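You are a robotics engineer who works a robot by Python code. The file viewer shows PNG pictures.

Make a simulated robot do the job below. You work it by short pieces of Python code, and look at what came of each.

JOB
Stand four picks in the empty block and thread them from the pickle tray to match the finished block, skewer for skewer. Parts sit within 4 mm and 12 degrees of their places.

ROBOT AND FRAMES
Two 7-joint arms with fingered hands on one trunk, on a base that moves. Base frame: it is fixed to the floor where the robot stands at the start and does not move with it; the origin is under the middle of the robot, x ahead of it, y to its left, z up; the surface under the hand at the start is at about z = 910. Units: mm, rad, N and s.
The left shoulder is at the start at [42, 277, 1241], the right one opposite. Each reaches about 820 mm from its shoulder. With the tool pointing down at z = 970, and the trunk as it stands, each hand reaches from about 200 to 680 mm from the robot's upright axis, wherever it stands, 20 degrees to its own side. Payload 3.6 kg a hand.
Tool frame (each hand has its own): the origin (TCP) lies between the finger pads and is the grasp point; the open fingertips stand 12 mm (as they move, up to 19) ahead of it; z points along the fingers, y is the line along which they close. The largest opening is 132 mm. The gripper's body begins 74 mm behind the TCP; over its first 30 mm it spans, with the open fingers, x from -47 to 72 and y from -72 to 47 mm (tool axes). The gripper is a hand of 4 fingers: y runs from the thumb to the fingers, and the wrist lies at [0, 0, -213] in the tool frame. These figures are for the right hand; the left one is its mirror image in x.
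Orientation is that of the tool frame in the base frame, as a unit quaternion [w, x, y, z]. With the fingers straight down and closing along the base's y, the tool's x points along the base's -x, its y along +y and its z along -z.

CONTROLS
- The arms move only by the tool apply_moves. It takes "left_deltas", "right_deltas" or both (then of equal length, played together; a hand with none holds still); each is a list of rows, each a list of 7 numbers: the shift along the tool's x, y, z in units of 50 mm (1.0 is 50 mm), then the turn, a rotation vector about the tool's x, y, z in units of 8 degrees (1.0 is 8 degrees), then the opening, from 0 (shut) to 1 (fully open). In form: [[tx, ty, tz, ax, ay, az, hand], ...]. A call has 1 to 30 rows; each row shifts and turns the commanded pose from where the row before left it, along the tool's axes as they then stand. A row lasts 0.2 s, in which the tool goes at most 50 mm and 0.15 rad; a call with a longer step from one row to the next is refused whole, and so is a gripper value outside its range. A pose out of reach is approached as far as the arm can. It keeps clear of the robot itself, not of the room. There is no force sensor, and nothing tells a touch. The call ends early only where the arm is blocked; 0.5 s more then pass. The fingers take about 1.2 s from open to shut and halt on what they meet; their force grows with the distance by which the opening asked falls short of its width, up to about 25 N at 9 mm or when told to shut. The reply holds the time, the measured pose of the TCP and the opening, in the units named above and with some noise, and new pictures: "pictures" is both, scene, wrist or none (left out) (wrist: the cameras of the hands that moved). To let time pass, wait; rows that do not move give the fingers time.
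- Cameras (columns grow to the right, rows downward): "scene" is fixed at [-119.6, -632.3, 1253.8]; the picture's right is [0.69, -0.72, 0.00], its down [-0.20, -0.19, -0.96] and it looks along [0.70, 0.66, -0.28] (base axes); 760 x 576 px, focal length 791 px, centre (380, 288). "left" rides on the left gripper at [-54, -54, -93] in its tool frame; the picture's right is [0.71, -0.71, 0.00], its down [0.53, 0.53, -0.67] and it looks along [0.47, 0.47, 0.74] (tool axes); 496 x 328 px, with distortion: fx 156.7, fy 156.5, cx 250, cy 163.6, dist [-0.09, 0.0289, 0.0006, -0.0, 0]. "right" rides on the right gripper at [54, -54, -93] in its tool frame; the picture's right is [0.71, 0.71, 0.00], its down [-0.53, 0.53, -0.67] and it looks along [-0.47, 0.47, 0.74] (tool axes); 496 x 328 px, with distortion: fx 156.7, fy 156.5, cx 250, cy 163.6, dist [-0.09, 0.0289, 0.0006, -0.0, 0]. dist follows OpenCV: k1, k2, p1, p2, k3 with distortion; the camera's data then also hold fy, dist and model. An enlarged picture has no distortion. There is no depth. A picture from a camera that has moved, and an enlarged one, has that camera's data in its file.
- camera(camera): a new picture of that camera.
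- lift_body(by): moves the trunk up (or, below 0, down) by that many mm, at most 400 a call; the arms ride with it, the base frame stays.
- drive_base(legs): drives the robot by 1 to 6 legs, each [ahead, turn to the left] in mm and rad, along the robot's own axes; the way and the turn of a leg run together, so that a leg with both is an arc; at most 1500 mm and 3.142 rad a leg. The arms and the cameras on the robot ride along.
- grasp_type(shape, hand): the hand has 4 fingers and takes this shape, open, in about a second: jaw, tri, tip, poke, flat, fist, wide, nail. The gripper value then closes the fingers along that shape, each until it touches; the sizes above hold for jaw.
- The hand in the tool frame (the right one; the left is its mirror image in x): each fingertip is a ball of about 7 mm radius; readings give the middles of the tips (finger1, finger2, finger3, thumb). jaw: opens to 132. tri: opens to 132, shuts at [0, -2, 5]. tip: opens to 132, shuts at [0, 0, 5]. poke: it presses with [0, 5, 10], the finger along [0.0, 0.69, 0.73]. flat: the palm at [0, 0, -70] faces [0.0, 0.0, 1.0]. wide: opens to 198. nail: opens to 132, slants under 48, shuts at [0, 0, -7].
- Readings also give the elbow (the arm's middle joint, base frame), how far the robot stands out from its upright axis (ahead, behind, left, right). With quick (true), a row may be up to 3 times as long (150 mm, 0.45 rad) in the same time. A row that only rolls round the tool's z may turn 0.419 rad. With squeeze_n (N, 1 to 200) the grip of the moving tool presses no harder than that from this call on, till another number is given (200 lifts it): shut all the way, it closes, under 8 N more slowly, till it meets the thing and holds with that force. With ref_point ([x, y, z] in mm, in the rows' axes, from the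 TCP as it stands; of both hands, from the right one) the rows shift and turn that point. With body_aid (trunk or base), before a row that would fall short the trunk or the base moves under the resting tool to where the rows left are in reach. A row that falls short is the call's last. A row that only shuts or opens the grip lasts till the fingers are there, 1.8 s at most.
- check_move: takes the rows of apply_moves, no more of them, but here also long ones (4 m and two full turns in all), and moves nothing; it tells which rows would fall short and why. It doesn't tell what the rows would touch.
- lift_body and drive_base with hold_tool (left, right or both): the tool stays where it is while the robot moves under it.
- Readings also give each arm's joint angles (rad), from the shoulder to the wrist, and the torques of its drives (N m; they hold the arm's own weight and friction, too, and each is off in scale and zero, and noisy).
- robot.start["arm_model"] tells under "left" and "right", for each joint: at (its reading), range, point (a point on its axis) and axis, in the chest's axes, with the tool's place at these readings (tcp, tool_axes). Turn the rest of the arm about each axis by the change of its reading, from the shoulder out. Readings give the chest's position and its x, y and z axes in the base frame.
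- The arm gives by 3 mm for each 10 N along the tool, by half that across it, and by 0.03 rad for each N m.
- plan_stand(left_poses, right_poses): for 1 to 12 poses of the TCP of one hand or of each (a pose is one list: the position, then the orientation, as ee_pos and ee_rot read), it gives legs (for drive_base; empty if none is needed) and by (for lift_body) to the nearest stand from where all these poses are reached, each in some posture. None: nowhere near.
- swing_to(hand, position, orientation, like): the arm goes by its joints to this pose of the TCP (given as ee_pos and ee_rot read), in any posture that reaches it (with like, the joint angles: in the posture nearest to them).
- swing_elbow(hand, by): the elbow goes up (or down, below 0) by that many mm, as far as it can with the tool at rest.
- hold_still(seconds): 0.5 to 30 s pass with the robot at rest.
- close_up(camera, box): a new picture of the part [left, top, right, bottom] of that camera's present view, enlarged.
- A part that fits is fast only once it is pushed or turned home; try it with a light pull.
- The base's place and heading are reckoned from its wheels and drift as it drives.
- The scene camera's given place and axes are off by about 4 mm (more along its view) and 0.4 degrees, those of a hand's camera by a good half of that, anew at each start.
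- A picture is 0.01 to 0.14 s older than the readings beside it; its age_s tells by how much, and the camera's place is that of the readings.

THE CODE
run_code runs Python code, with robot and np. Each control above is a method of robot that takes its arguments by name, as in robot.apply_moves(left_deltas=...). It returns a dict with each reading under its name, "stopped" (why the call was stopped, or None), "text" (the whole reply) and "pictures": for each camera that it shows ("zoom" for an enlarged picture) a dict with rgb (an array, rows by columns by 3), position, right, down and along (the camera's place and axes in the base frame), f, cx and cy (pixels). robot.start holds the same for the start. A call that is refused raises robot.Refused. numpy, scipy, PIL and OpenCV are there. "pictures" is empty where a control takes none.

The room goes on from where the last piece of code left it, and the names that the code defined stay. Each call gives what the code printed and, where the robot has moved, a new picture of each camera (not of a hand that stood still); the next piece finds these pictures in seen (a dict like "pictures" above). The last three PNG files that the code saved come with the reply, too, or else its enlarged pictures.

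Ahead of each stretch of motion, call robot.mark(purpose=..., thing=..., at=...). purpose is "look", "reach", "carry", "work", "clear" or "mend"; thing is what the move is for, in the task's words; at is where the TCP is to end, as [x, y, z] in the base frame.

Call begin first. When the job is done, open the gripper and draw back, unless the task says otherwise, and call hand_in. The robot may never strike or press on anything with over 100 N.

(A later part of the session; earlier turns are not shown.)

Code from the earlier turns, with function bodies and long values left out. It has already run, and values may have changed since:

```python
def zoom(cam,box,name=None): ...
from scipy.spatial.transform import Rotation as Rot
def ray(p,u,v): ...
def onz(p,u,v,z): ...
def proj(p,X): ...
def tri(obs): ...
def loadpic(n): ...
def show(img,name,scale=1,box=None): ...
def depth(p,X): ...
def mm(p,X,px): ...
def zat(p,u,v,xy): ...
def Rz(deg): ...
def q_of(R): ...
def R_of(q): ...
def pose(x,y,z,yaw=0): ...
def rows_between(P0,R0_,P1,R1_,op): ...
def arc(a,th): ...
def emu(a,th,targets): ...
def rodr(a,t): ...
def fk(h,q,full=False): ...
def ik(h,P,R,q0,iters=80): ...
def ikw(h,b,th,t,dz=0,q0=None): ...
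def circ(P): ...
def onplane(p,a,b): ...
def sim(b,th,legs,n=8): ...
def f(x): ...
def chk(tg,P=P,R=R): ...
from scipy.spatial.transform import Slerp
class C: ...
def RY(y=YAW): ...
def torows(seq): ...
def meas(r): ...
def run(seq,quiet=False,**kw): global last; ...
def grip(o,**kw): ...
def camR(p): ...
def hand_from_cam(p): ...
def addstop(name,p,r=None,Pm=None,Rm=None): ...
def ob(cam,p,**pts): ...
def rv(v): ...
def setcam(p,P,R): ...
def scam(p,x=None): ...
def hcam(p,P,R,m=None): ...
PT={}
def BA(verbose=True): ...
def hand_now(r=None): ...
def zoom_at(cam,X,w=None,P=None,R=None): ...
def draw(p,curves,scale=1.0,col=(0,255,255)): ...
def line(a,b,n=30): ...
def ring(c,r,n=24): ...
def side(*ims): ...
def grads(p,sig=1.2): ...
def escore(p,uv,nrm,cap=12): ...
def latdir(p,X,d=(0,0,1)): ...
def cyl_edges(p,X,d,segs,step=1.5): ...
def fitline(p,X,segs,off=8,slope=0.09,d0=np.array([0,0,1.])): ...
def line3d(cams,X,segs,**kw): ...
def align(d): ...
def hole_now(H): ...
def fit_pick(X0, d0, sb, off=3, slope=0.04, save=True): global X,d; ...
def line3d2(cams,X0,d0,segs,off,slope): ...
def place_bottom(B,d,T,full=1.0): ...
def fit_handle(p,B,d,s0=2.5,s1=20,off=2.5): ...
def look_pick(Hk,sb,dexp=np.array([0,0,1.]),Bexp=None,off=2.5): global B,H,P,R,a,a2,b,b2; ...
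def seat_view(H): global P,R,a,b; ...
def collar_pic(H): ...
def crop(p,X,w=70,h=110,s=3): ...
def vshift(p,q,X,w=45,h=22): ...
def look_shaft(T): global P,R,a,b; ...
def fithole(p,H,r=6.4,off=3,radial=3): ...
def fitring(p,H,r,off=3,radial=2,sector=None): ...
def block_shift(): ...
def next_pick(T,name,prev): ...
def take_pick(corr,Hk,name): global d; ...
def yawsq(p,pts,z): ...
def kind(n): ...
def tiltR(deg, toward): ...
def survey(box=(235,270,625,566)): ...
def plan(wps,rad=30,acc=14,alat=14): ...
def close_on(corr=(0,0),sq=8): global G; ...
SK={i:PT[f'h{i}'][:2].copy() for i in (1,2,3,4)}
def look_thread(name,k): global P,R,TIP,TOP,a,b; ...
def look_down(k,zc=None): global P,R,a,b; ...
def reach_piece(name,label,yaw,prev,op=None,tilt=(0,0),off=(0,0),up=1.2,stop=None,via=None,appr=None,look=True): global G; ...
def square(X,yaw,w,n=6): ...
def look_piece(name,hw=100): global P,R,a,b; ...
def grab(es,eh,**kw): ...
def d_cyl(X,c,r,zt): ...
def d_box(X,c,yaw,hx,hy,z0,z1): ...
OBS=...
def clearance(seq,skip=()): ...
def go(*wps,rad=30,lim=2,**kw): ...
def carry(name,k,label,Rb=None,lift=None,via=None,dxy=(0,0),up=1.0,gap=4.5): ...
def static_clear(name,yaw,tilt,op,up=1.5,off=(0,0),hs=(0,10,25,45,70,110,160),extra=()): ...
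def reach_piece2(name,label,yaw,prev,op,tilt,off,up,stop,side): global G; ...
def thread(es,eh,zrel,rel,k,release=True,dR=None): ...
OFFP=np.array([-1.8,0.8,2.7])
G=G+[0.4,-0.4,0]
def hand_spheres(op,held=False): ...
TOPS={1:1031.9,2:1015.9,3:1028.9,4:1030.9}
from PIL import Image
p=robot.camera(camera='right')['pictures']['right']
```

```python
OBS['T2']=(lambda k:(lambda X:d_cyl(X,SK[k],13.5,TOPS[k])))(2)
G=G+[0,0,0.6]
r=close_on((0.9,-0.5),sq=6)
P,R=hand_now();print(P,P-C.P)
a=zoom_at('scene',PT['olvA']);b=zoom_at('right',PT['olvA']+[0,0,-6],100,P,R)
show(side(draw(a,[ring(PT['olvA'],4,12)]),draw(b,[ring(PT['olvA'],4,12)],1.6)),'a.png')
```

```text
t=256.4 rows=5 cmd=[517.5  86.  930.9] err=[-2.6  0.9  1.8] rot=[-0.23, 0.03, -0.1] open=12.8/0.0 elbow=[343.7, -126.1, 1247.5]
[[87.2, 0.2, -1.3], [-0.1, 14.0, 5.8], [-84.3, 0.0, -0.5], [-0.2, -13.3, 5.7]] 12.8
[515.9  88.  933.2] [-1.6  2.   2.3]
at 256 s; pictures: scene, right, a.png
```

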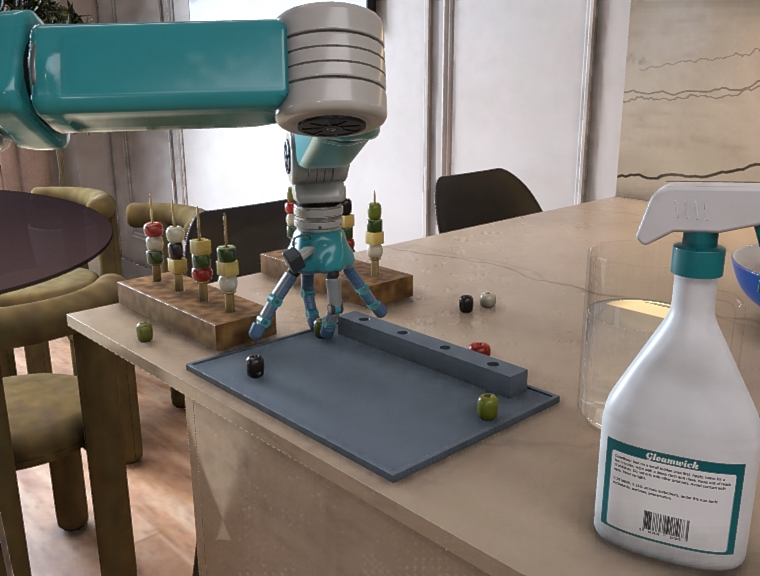

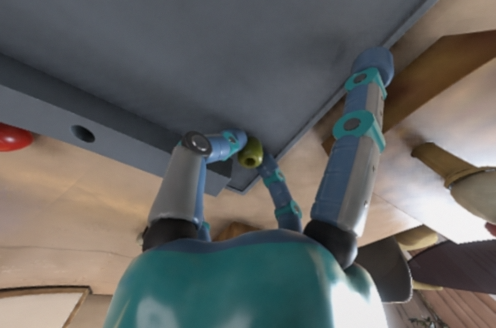

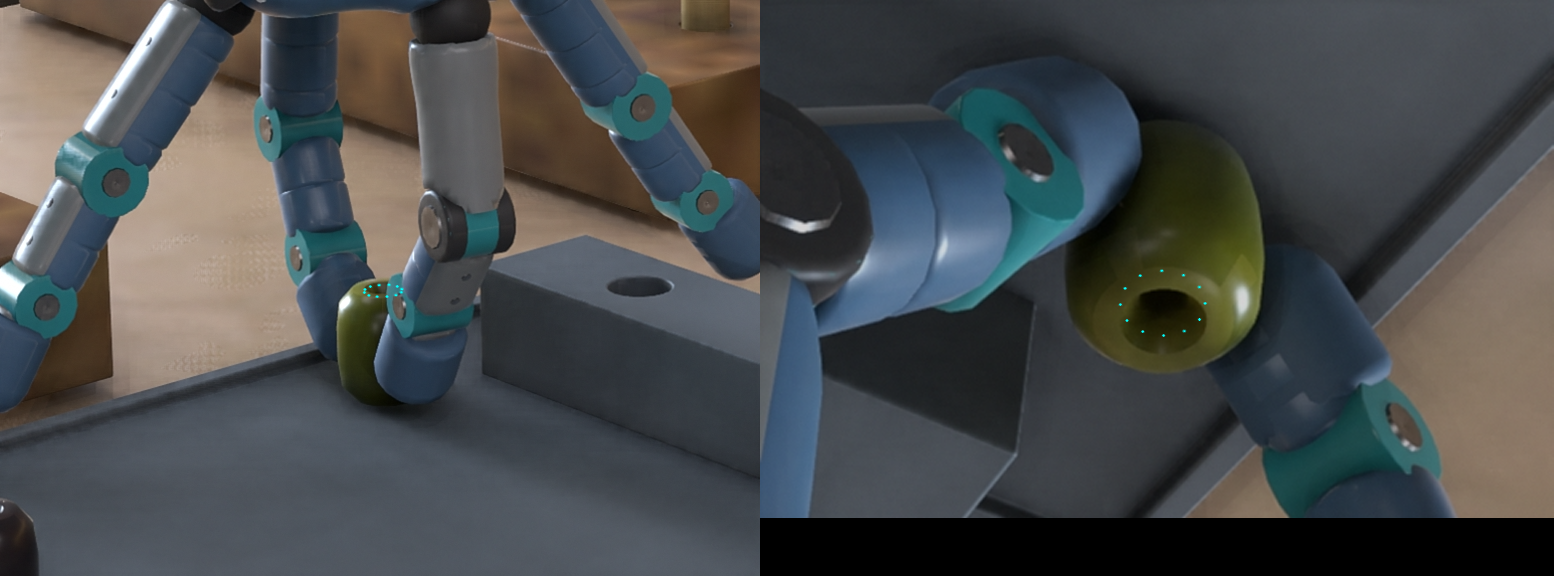

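```python
r=carry('olvA',4,'green olive onto the near pick',Rb=RY(-60),up=1.0,lift=(0,0,70))
look_thread('olvA',4)
```

```text
clear {'rack': (9.6, 44), 'S4': (13.1, 44)}
t=260.4 rows=17 cmd=[ 445.3  180.5 1093.7] err=[-2.   0.3  2.3] rot=[-0.11, -0.2, -0.1] open=12.7/0.0 elbow=[356.8, -94.5, 1314.1]
hand [ 444.7  181.6 1096. ] [-0.6  1.   2.3] [[75.0, -0.5, 4.3], [-0.1, 14.0, 5.8], [-83.4, -0.5, 0.6], [-0.2, -13.3, 5.7]]
tip [ 443.8  182.1 1074.2] lean [0.2, 0.3] [np.float64(0.51), np.float64(0.33)] tip-hand [ -1.    0.5 -21.8]
px/mm scene 14.6 hand 12.5 n_s [0.82, -0.57] n_h [0.27, 0.96]
at 260 s; pictures: scene, right, a.png
```

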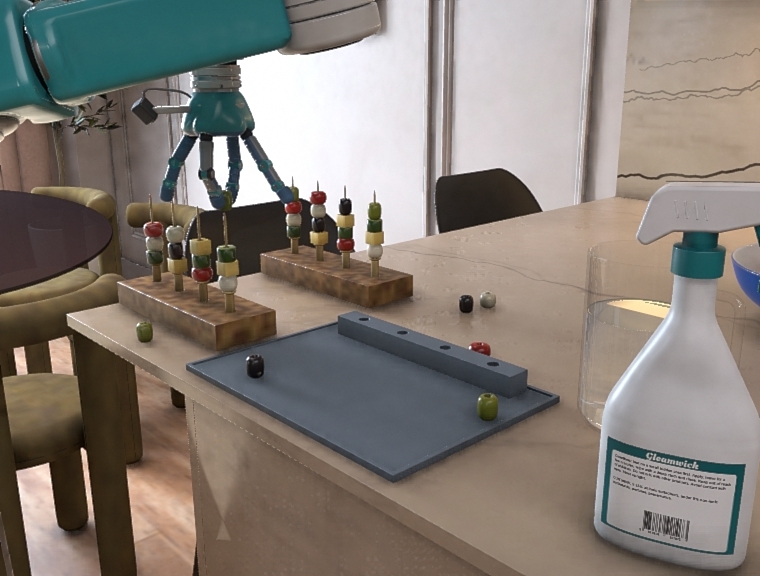

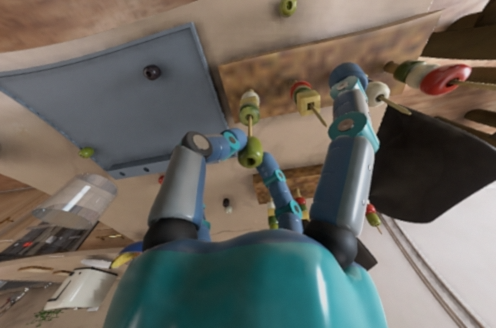

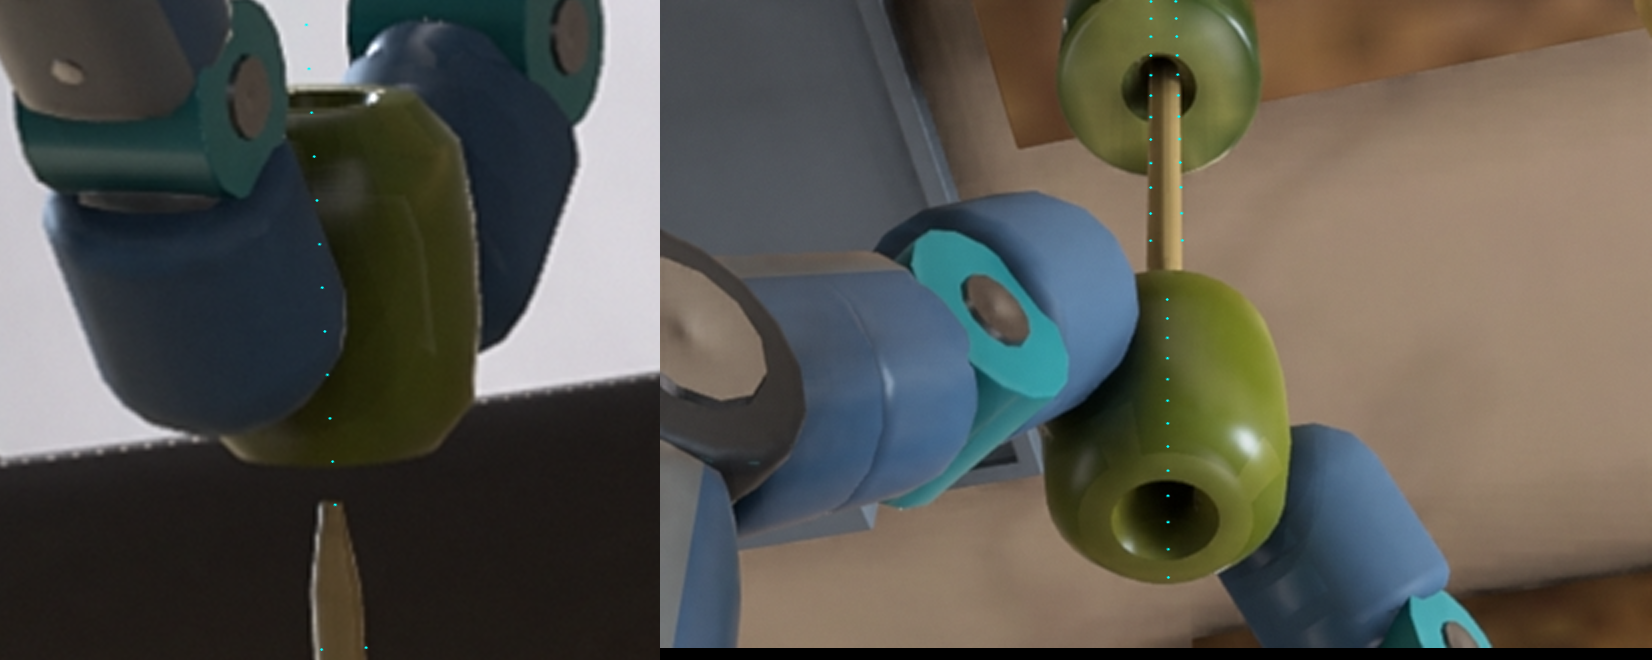

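```python
OBS.pop('T4',None)
thread(0.5,-0.1,1050.2,31,4)
```

```text
clear {}
t=263.1 rows=8 cmd=[ 444.9  180.8 1047.3] err=[-3.2  1.9  3.4] rot=[-0.11, -0.2, -0.1] open=30.5/31.0 elbow=[363.5, -97.4, 1292.6]
hand [ 442.5  181.8 1050.2] [-2.4  1.1  2.9] [[88.7, 0.0, -3.8], [-0.5, 23.4, 4.5], [-94.7, 0.0, -8.3], [0.2, -21.8, 6.4]]
at 263 s; pictures: scene, right, a.png
```

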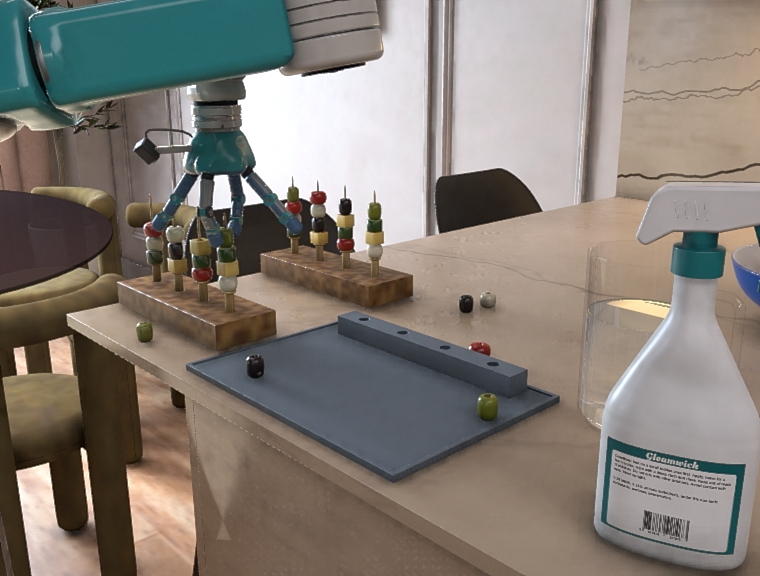

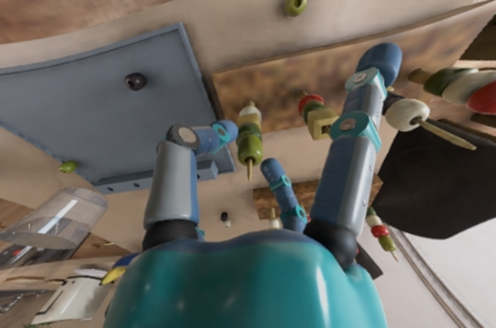

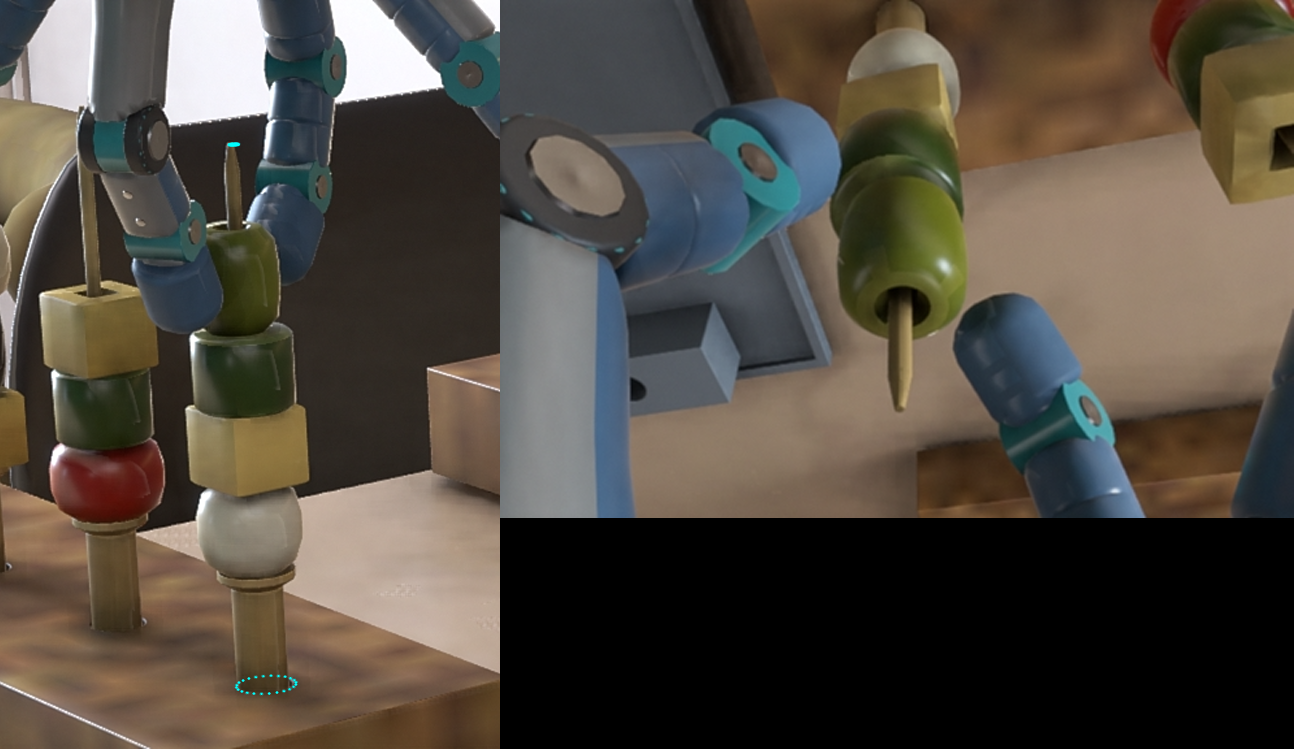

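```python
TOPS[4]=1054.9
r=reach_piece('blkA','black olive',-60,'near skewer',op=34,up=1.3)
OBS['T4']=(lambda k:(lambda X:d_cyl(X,SK[k],13.5,TOPS[k])))(4)
```

```text
clear {'blkA': (13.9, 9)}
t=266.1 rows=13 cmd=[381.2  46.9 957.2] err=[-3.4  0.3  3.9] rot=[-0.11, -0.2, -0.1] open=33.2/34.0 elbow=[254.4, -180.3, 1307.3]
hand [379.   46.5 960.6] [-2.2 -0.3  3.4] [[96.4, -0.1, -8.0], [-0.5, 23.4, 4.5], [-95.5, 0.0, -8.8], [-0.7, -23.4, 5.5]]
px/mm scene 5.4 hand 8.8 n_s [0.81, -0.59] n_h [0.25, 0.97] cross-ring [-0.5 -1.1  0. ]
at 266 s; pictures: scene, right, a.png
```

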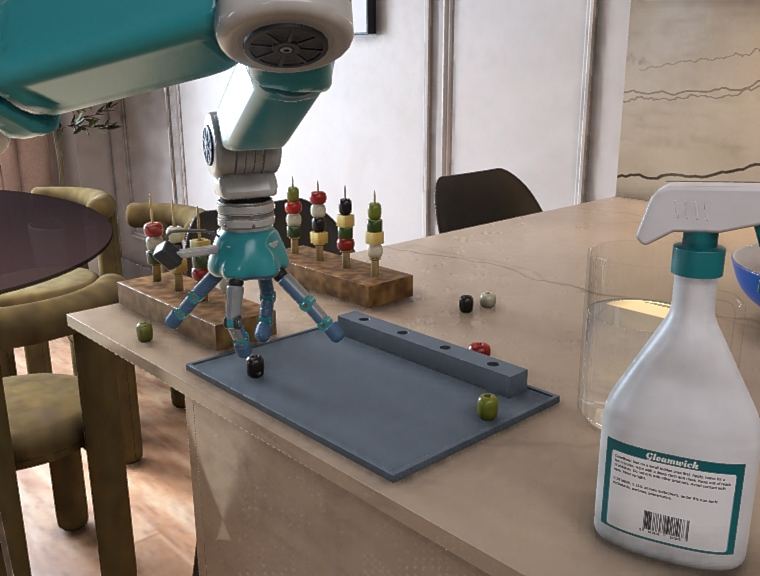

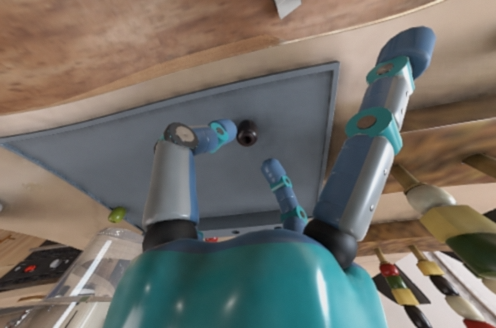

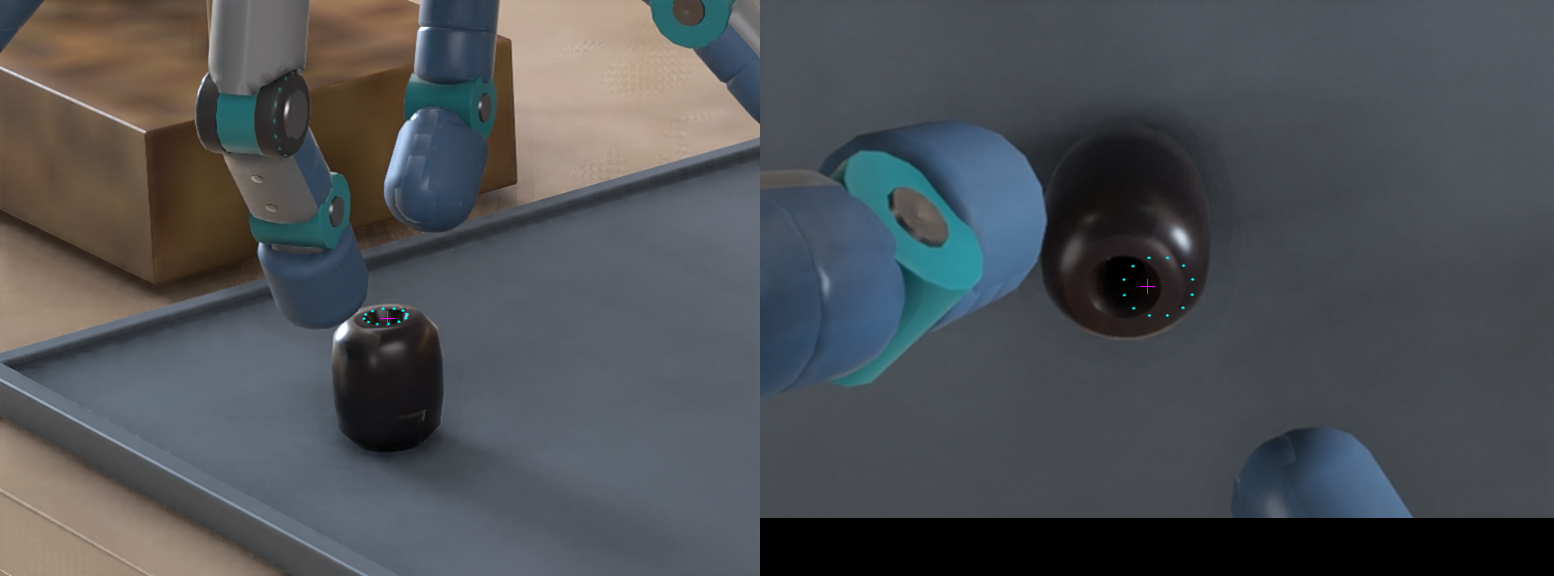

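```python
G=G+[0,0,-0.6]
r=grab(-0.8,-2.2,sq=6)
P,R=hand_now();print(P,P-C.P)
a=zoom_at('scene',PT['blkA']);b=zoom_at('right',PT['blkA']+[0,0,-6],100,P,R)
ax=[line(P+[0,0,10],P+[0,0,-18],8)]
show(side(draw(a,ax),draw(b,ax,1.6)),'a.png')
```

```text
t=268.8 rows=5 cmd=[379.   45.2 929.6] err=[-2.6 -1.2  2.9] rot=[-0.11, -0.2, -0.1] open=14.7/0.0 elbow=[265.0, -175.6, 1300.4]
[[89.6, 0.1, -2.4], [0.5, 14.9, 4.7], [-88.8, -0.4, -2.9], [0.0, -12.1, 4.1]] 14.7
[377.1  44.9 932.2] [-1.9 -0.3  2.6]
at 269 s; pictures: scene, right, a.png
```

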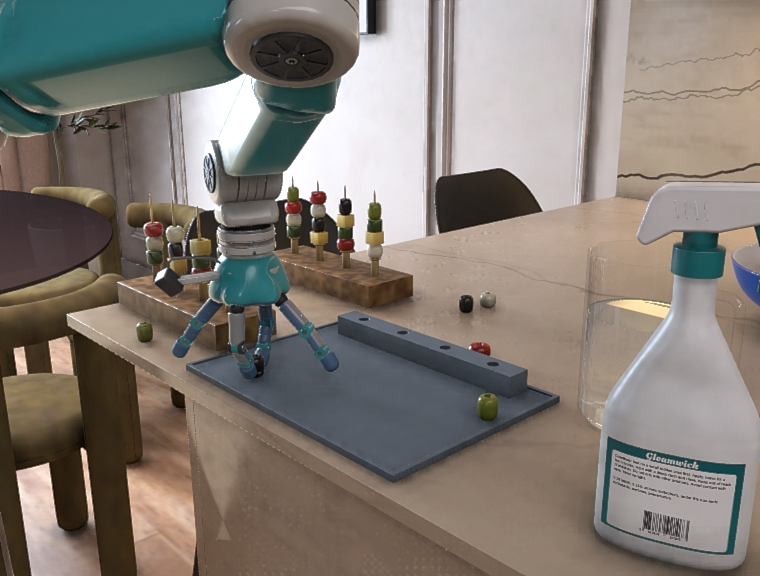

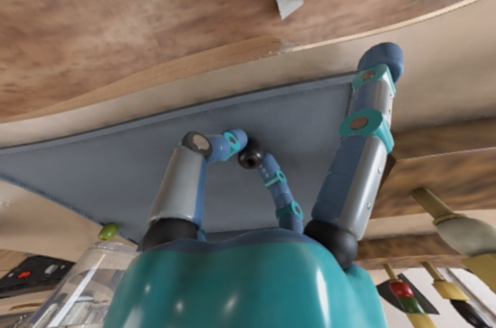

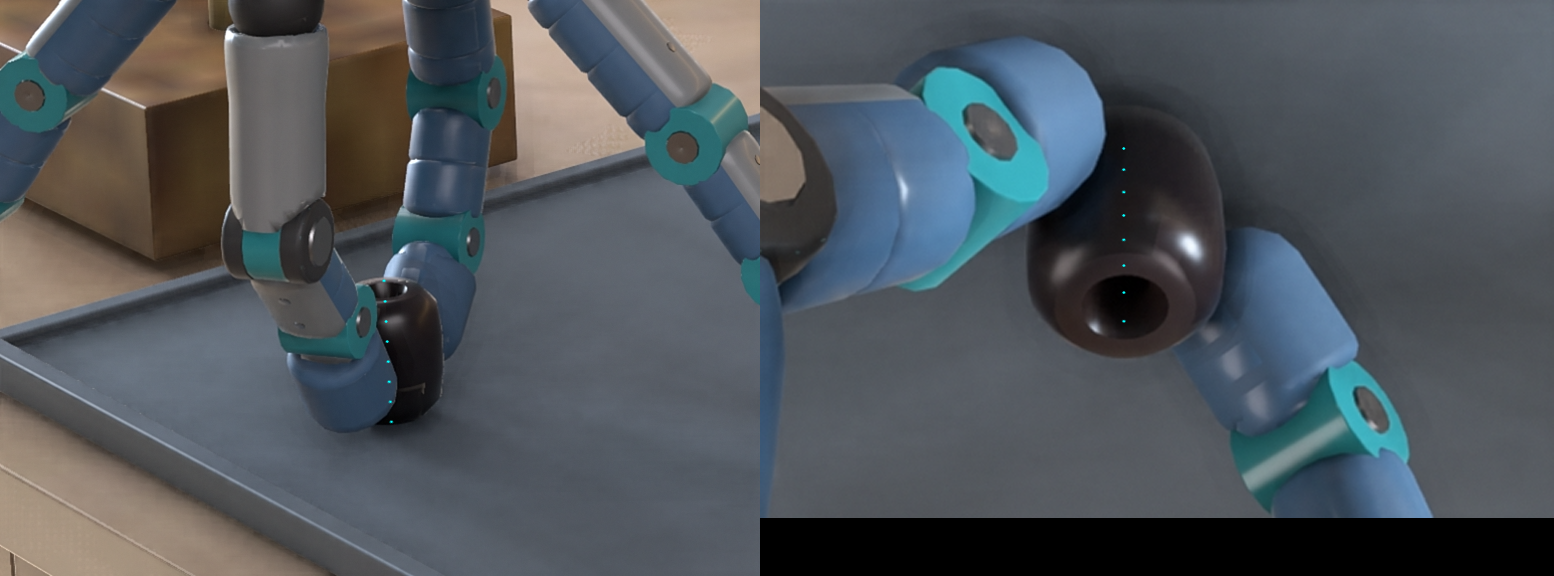

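```python
r=carry('blkA',3,'black olive onto the third pick',Rb=RY(-60),up=1.0,lift=(0,0,60))
look_thread('blkA',3)
```

```text
clear {'S3': (13.9, 44), 'S4': (18.4, 44)}
t=272.0 rows=14 cmd=[ 449.2  246.9 1093.7] err=[-3.2  1.6  2.3] rot=[-0.11, -0.2, -0.1] open=14.3/0.0 elbow=[398.6, -37.9, 1306.6]
hand [ 447.3  248.4 1097. ] [-1.9  1.5  3.3] [[76.0, -0.3, 3.4], [0.5, 14.9, 4.7], [-76.8, -0.3, 2.9], [0.0, -12.1, 4.1]]
tip [ 448.1  248.2 1074.2] lean [0.1, 0.2] [np.float64(0.54), np.float64(0.36)] tip-hand [  0.8  -0.1 -22.8]
px/mm scene 13.9 hand 12.4 n_s [0.84, -0.54] n_h [0.27, 0.96]
at 272 s; pictures: scene, right, a.png
```

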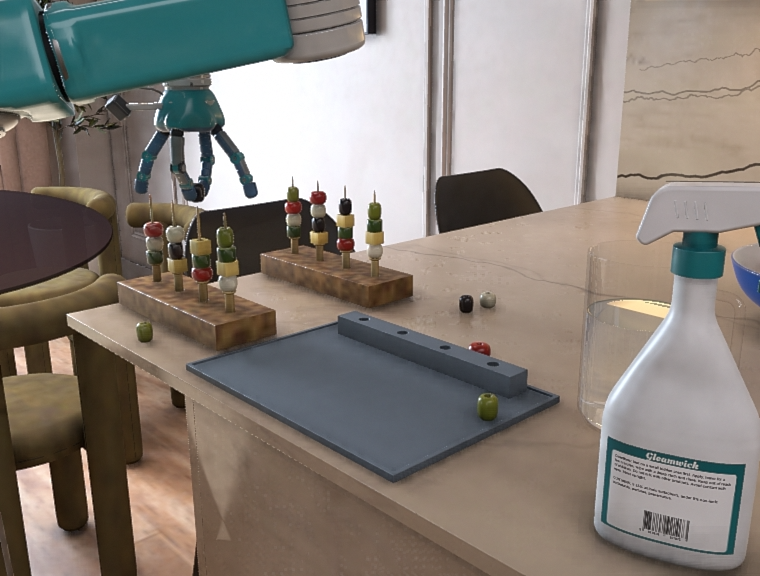

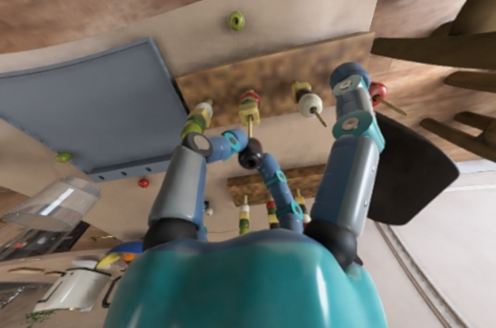

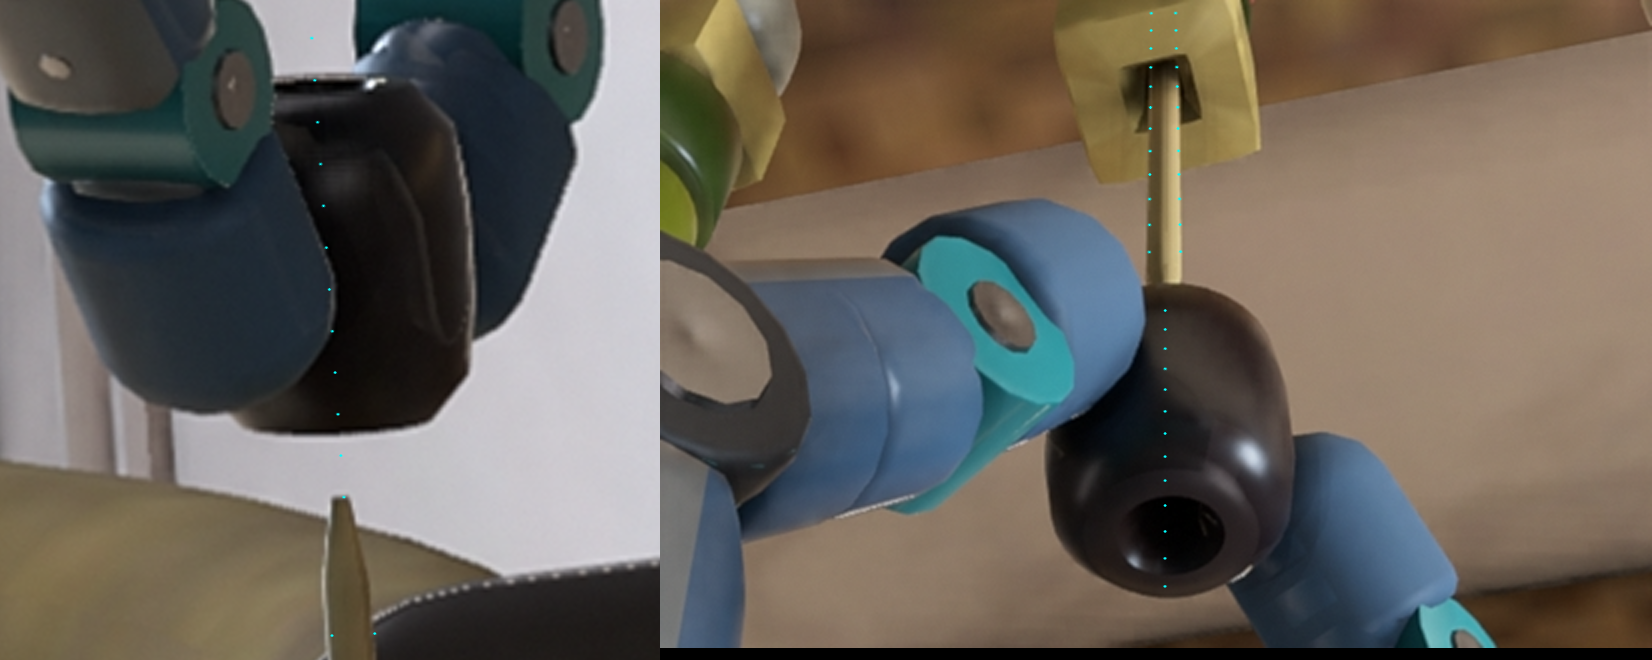

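```python
OBS.pop('T3',None)
thread(0.0,0.4,1047.0,31,3)
```

```text
clear {}
t=275.1 rows=9 cmd=[ 449.   246.5 1044.1] err=[-3.6  0.5  2.1] rot=[-0.11, -0.2, -0.1] open=31.4/31.0 elbow=[402.9, -35.2, 1285.8]
hand [ 446.2  247.5 1046.4] [-2.8  1.   2.3] [[94.4, 0.3, -7.6], [0.0, 21.8, 5.3], [-94.0, -0.5, -8.3], [-0.3, -21.8, 5.4]]
at 275 s; pictures: scene, right, a.png
```

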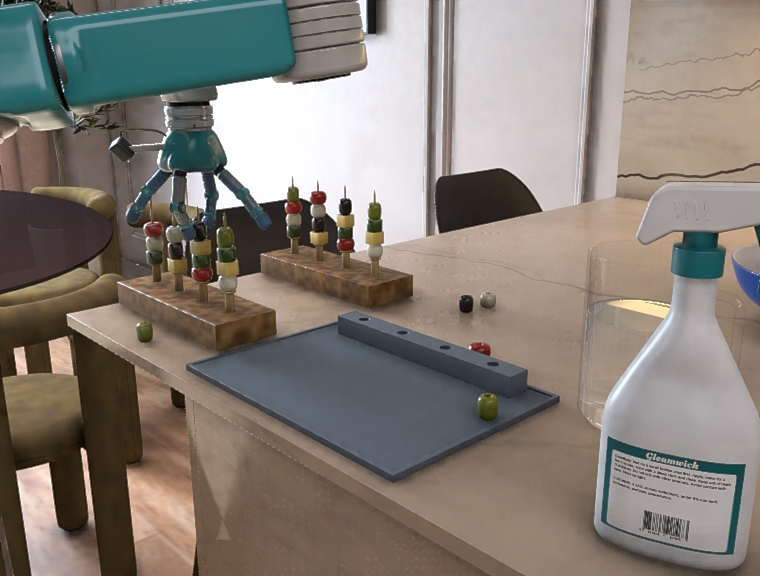

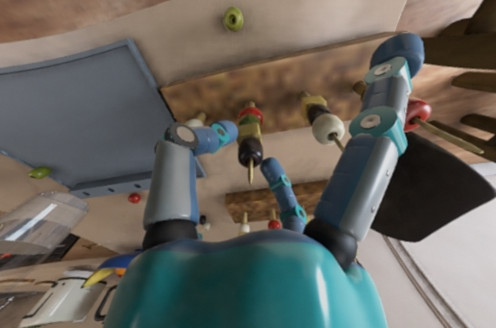

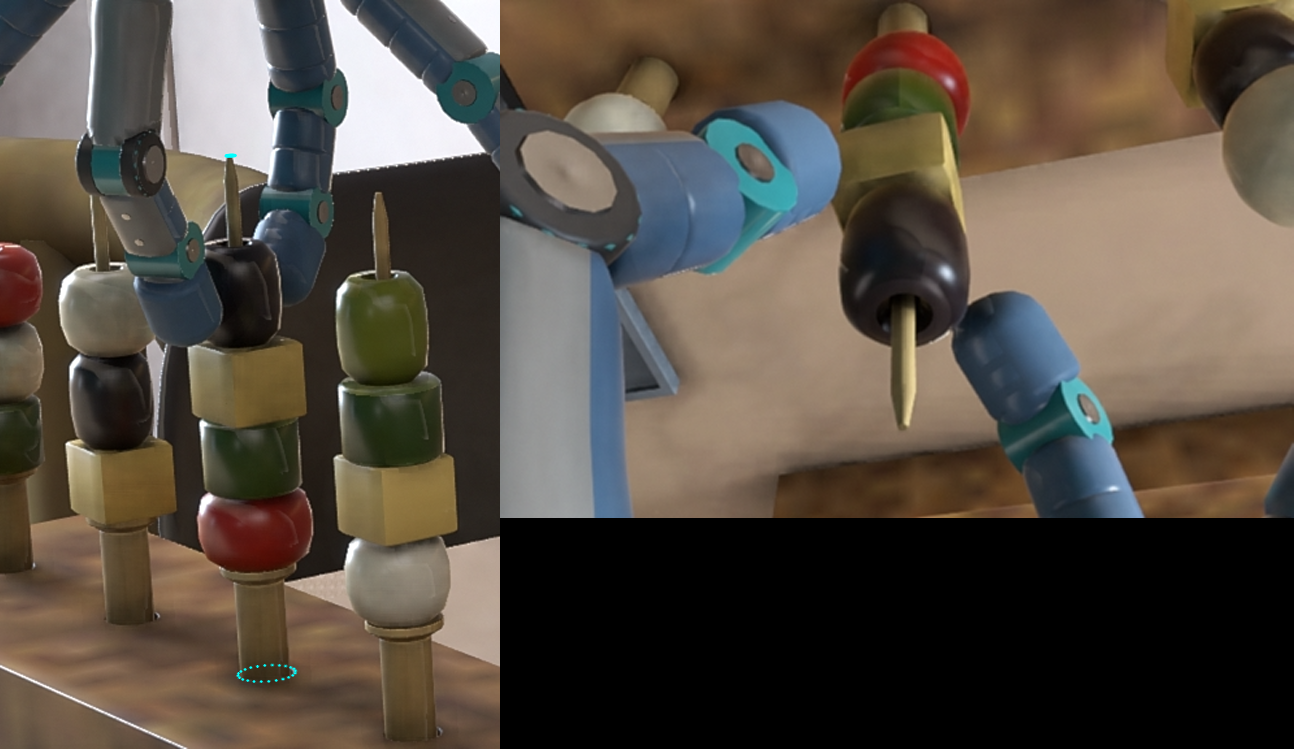

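```python
TOPS[3]=1052.9
robot.mark(purpose='clear',thing='third skewer',at=[449,238,1112])
go((C.P+[0,0,52],None,None,30),(np.array([452,236,1114.]),None,None,24),rad=10)
OBS['T3']=(lambda k:(lambda X:d_cyl(X,SK[k],13.5,TOPS[k])))(3)
name='tomB';w,h=kind(name);Rg=RY(-48);up=1.4;off=(1.5,0)
G=PT[name]-[0,0,h/2]+[off[0],off[1],up]-5*Rg[:,2]-OFFP
robot.mark(purpose='reach',thing='tomato',at=G.round().tolist())
r=robot.grasp_type(shape='jaw',hand='right');last=r;C.op=132;C.shape='jaw'
print(r['stopped'],meas(r)[0]-C.P,r['right_opening'])
print(static_clear('tomB',-48,(0,0),41,up=up,off=off))
Rm=Slerp([0,1],Rot.from_matrix(np.array([C.R,Rg])))(0.45).as_matrix()
go((np.array([512,105,1104.]),Rm,60,46),(G+[0,0,72],Rg,41,46),(G+[0,0,27],None,41,20),rad=[40,24])
look_piece('tomB')
```

```text
clear {}
t=276.5 rows=5 cmd=[ 452.  236. 1114.] err=[-3.8  1.   2. ] rot=[0.04, -0.16, -0.1] open=31.4/31.0 elbow=[389.8, -49.1, 1316.2]
None [-3.7  1.2  1.8] 131.3
{'rack': (7.1, 3)}
clear {'tomB': (15.4, 27), 'rack': (15.7, 2)}
t=280.6 rows=14 cmd=[607.  -96.6 950.3] err=[-3.4  0.5  1.9] rot=[-0.2, -0.16, 0.1] open=40.8/41.0 elbow=[330.6, -138.4, 1252.9]
hand [604.5 -95.5 952.7] [-2.5  1.   2.4] [[25.8, -0.3, 5.3], [0.2, 27.2, 5.0], [-26.6, 0.6, 5.1], [0.1, -28.5, 5.7]]
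px/mm scene 5.0 hand 8.8 n_s [0.59, -0.8] n_h [0.06, 1.0] cross-ring [0.8 0.3 0. ]
at 281 s; pictures: scene, right, a.png
```

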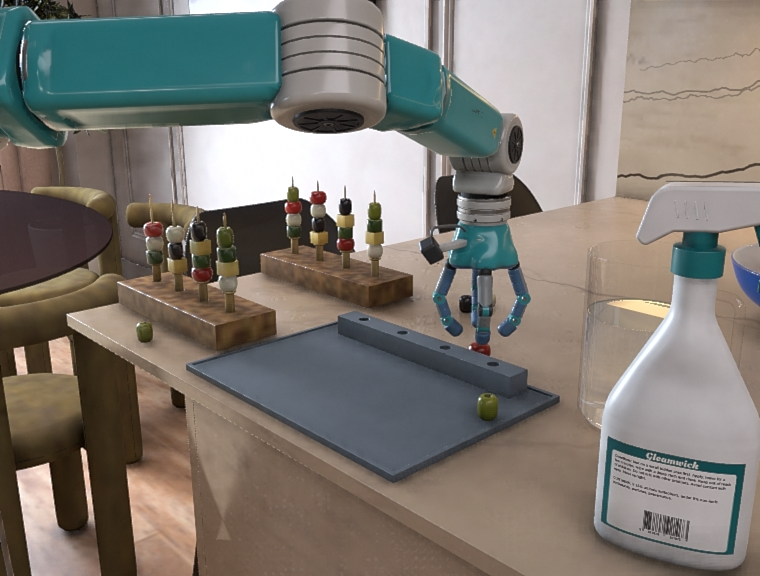

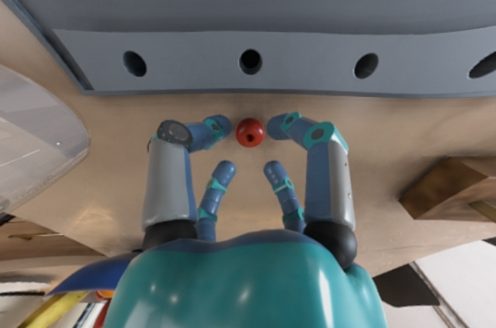

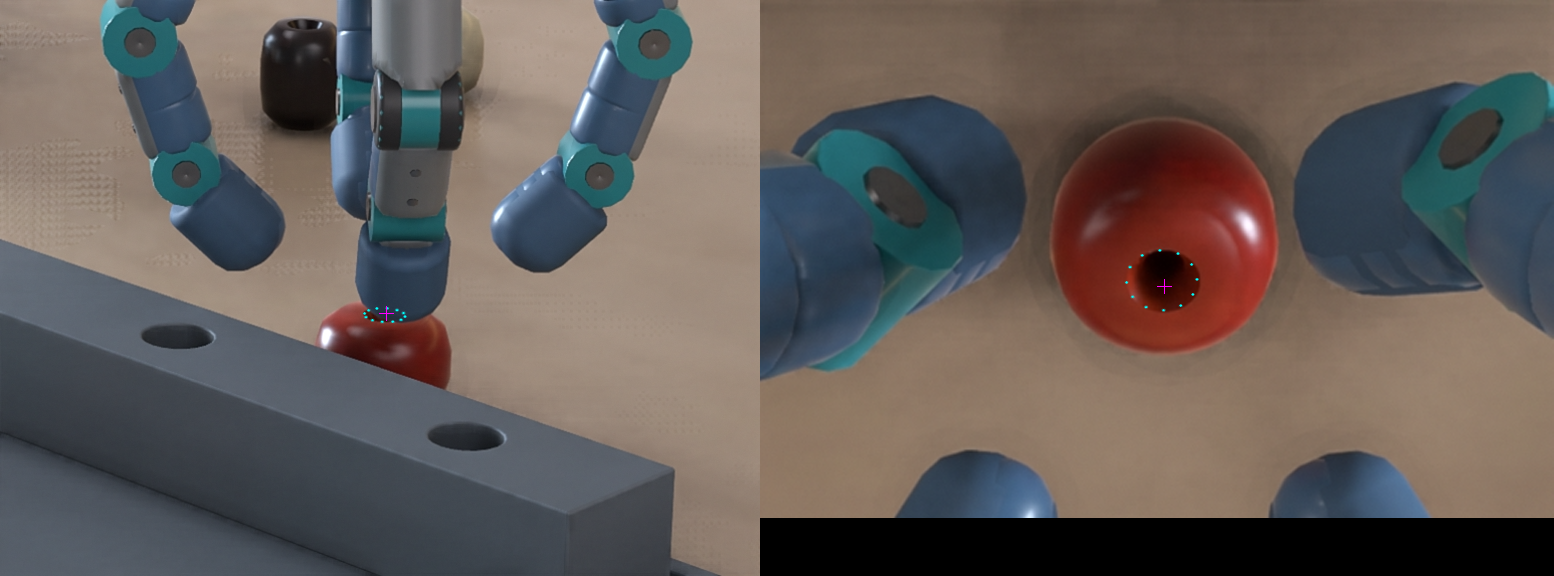

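```python
r=close_on((-0.3,-0.2),sq=8)
P,R=hand_now();print(P,P-C.P)
b=zoom_at('right',PT['tomB']+[0,0,-6],100,P,R)
ax=[line(P+[0,0,10],P+[0,0,-18],8)]
show(draw(b,ax,1.6),'a.png')
```

```text
t=283.3 rows=5 cmd=[606.7 -96.8 923.3] err=[-3.  -0.7  1.7] rot=[-0.2, -0.16, -0.16] open=21.0/0.0 elbow=[332.1, -135.6, 1237.7]
[[17.4, -0.5, 4.6], [0.2, 17.8, 4.9], [-16.7, -0.3, 4.4], [-0.7, -15.0, 4.8]] 21.0
[604.9 -96.2 924.9] [-1.8  0.6  1.6]
at 283 s; pictures: scene, right, a.png
```

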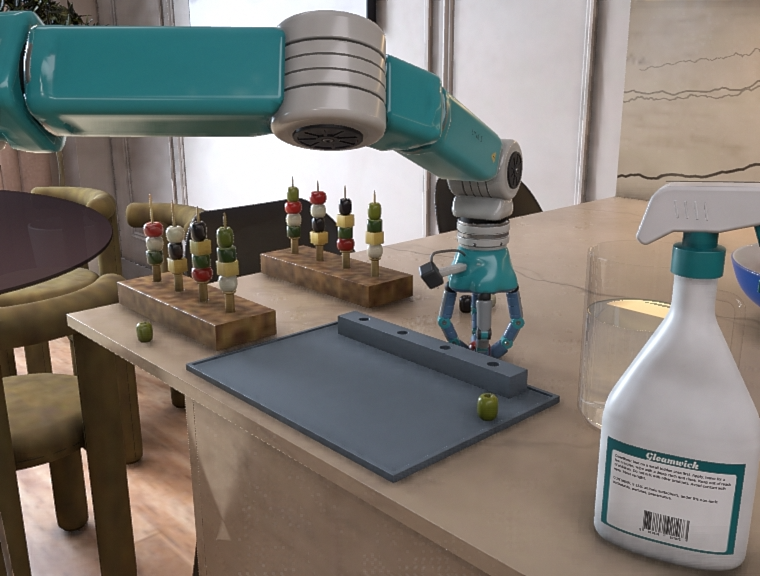

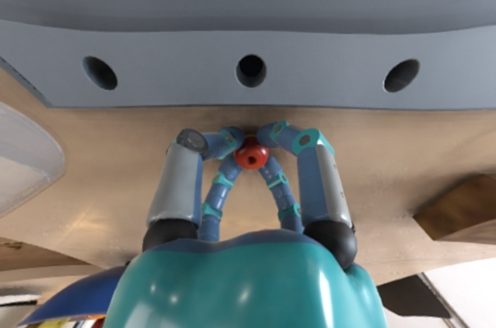

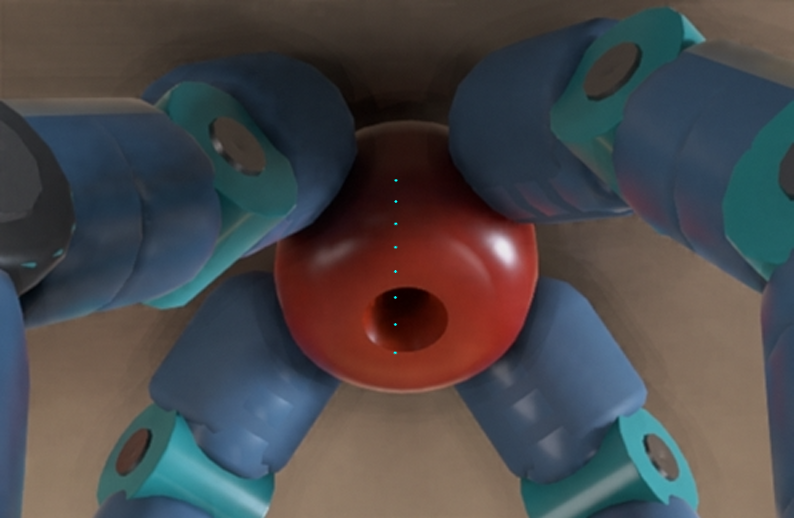

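```python
r=carry('tomB',2,'tomato onto the second pick',up=0.5,lift=(2,0,55))
look_thread('tomB',2)
```

```text
clear {'S2': (12.2, 44), 'rack': (13.4, 3), 'S3': (18.1, 27)}
t=287.2 rows=18 cmd=[ 453.6  313.  1090.7] err=[-2.5  0.8  2.8] rot=[0.1, -0.23, 0.27] open=20.7/0.0 elbow=[427.2, 25.0, 1302.9]
hand [ 452.6  314.  1093.5] [-1.   1.   2.8] [[17.4, -0.5, 4.6], [0.2, 17.8, 4.9], [-16.7, -0.3, 4.4], [-0.7, -15.0, 4.8]]
tip [ 451.7  314.2 1074.2] lean [-0.2, 0.3] [np.float64(0.4), np.float64(0.33)] tip-hand [ -0.9   0.2 -19.3]
px/mm scene 13.3 hand 12.7 n_s [0.86, -0.52] n_h [0.55, 0.84]
at 287 s; pictures: scene, right, a.png
```

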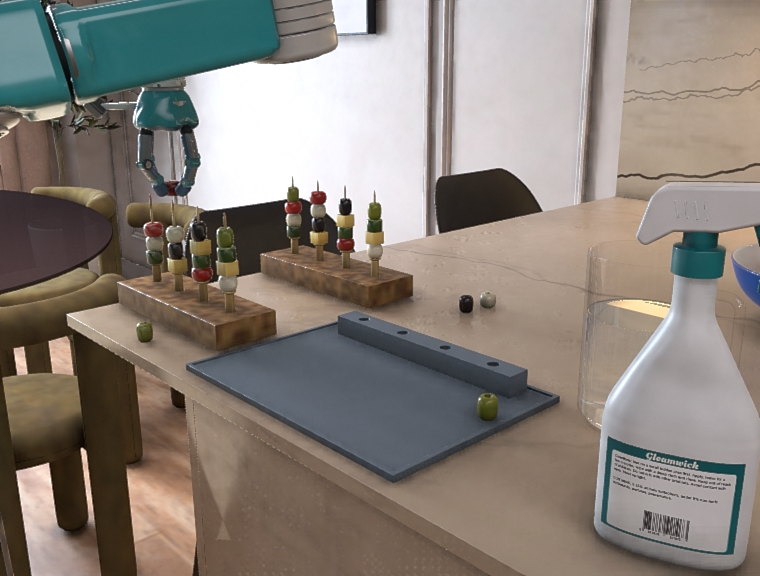

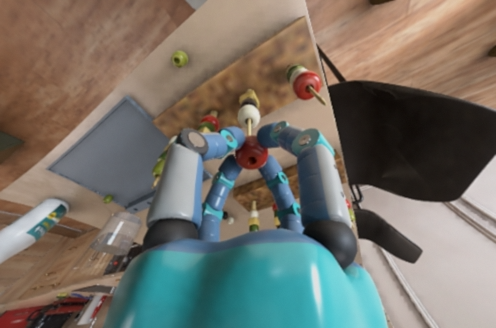

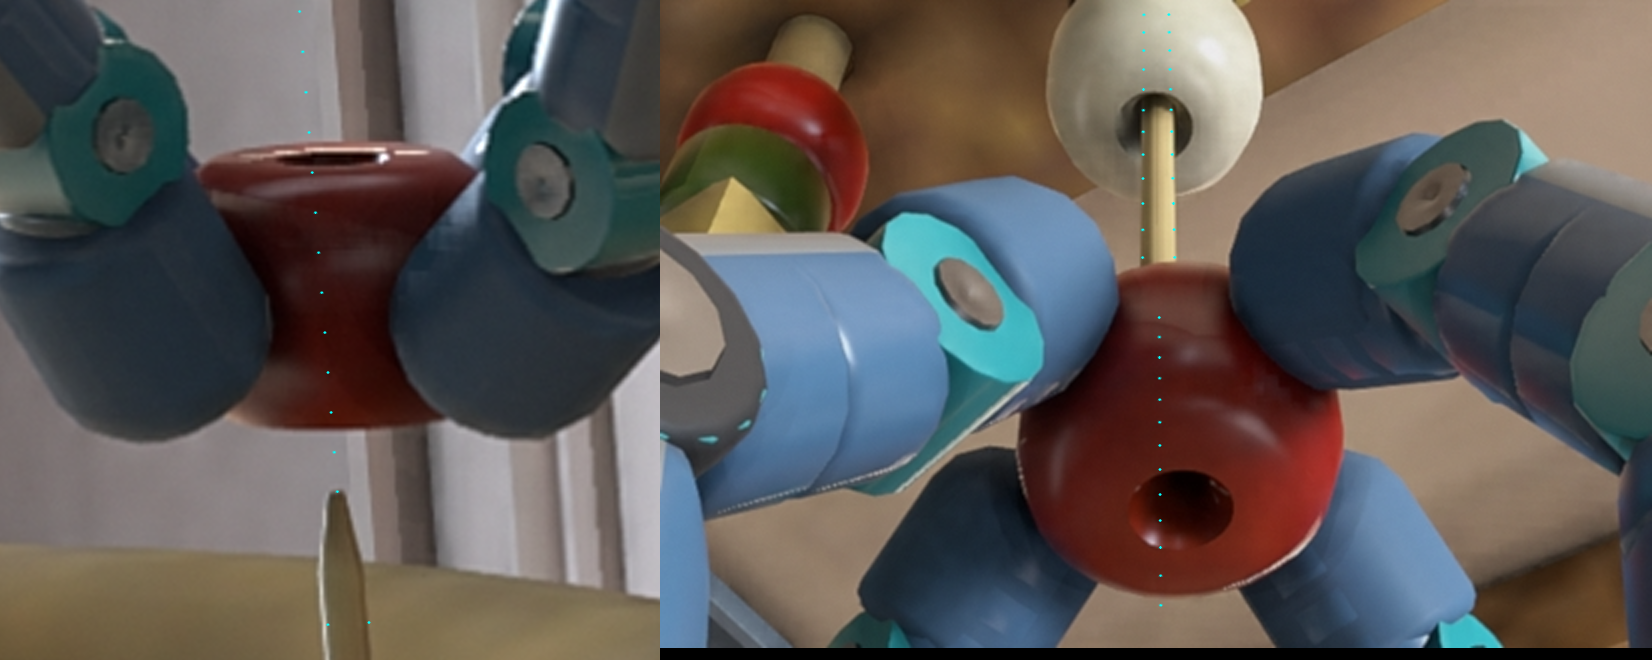

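```python
OBS.pop('T2',None)
thread(1.2,1.4,1051.7,37,2)
```

```text
clear {'T3': (7.5, 20), 'S3': (12.2, 22), 'S1': (14.9, 4)}
t=289.7 rows=8 cmd=[ 451.8  312.5 1048.8] err=[-2.7 -1.3  2.3] rot=[0.18, -0.15, 0.36] open=35.6/37.0 elbow=[427.5, 21.1, 1282.3]
hand [ 449.8  311.8 1050.8] [-2.  -0.6  2. ] [[24.6, -0.2, 5.5], [0.2, 25.0, 5.7], [-25.0, -0.2, 4.1], [0.1, -24.4, 4.6]]
at 290 s; pictures: scene, right, a.png
```

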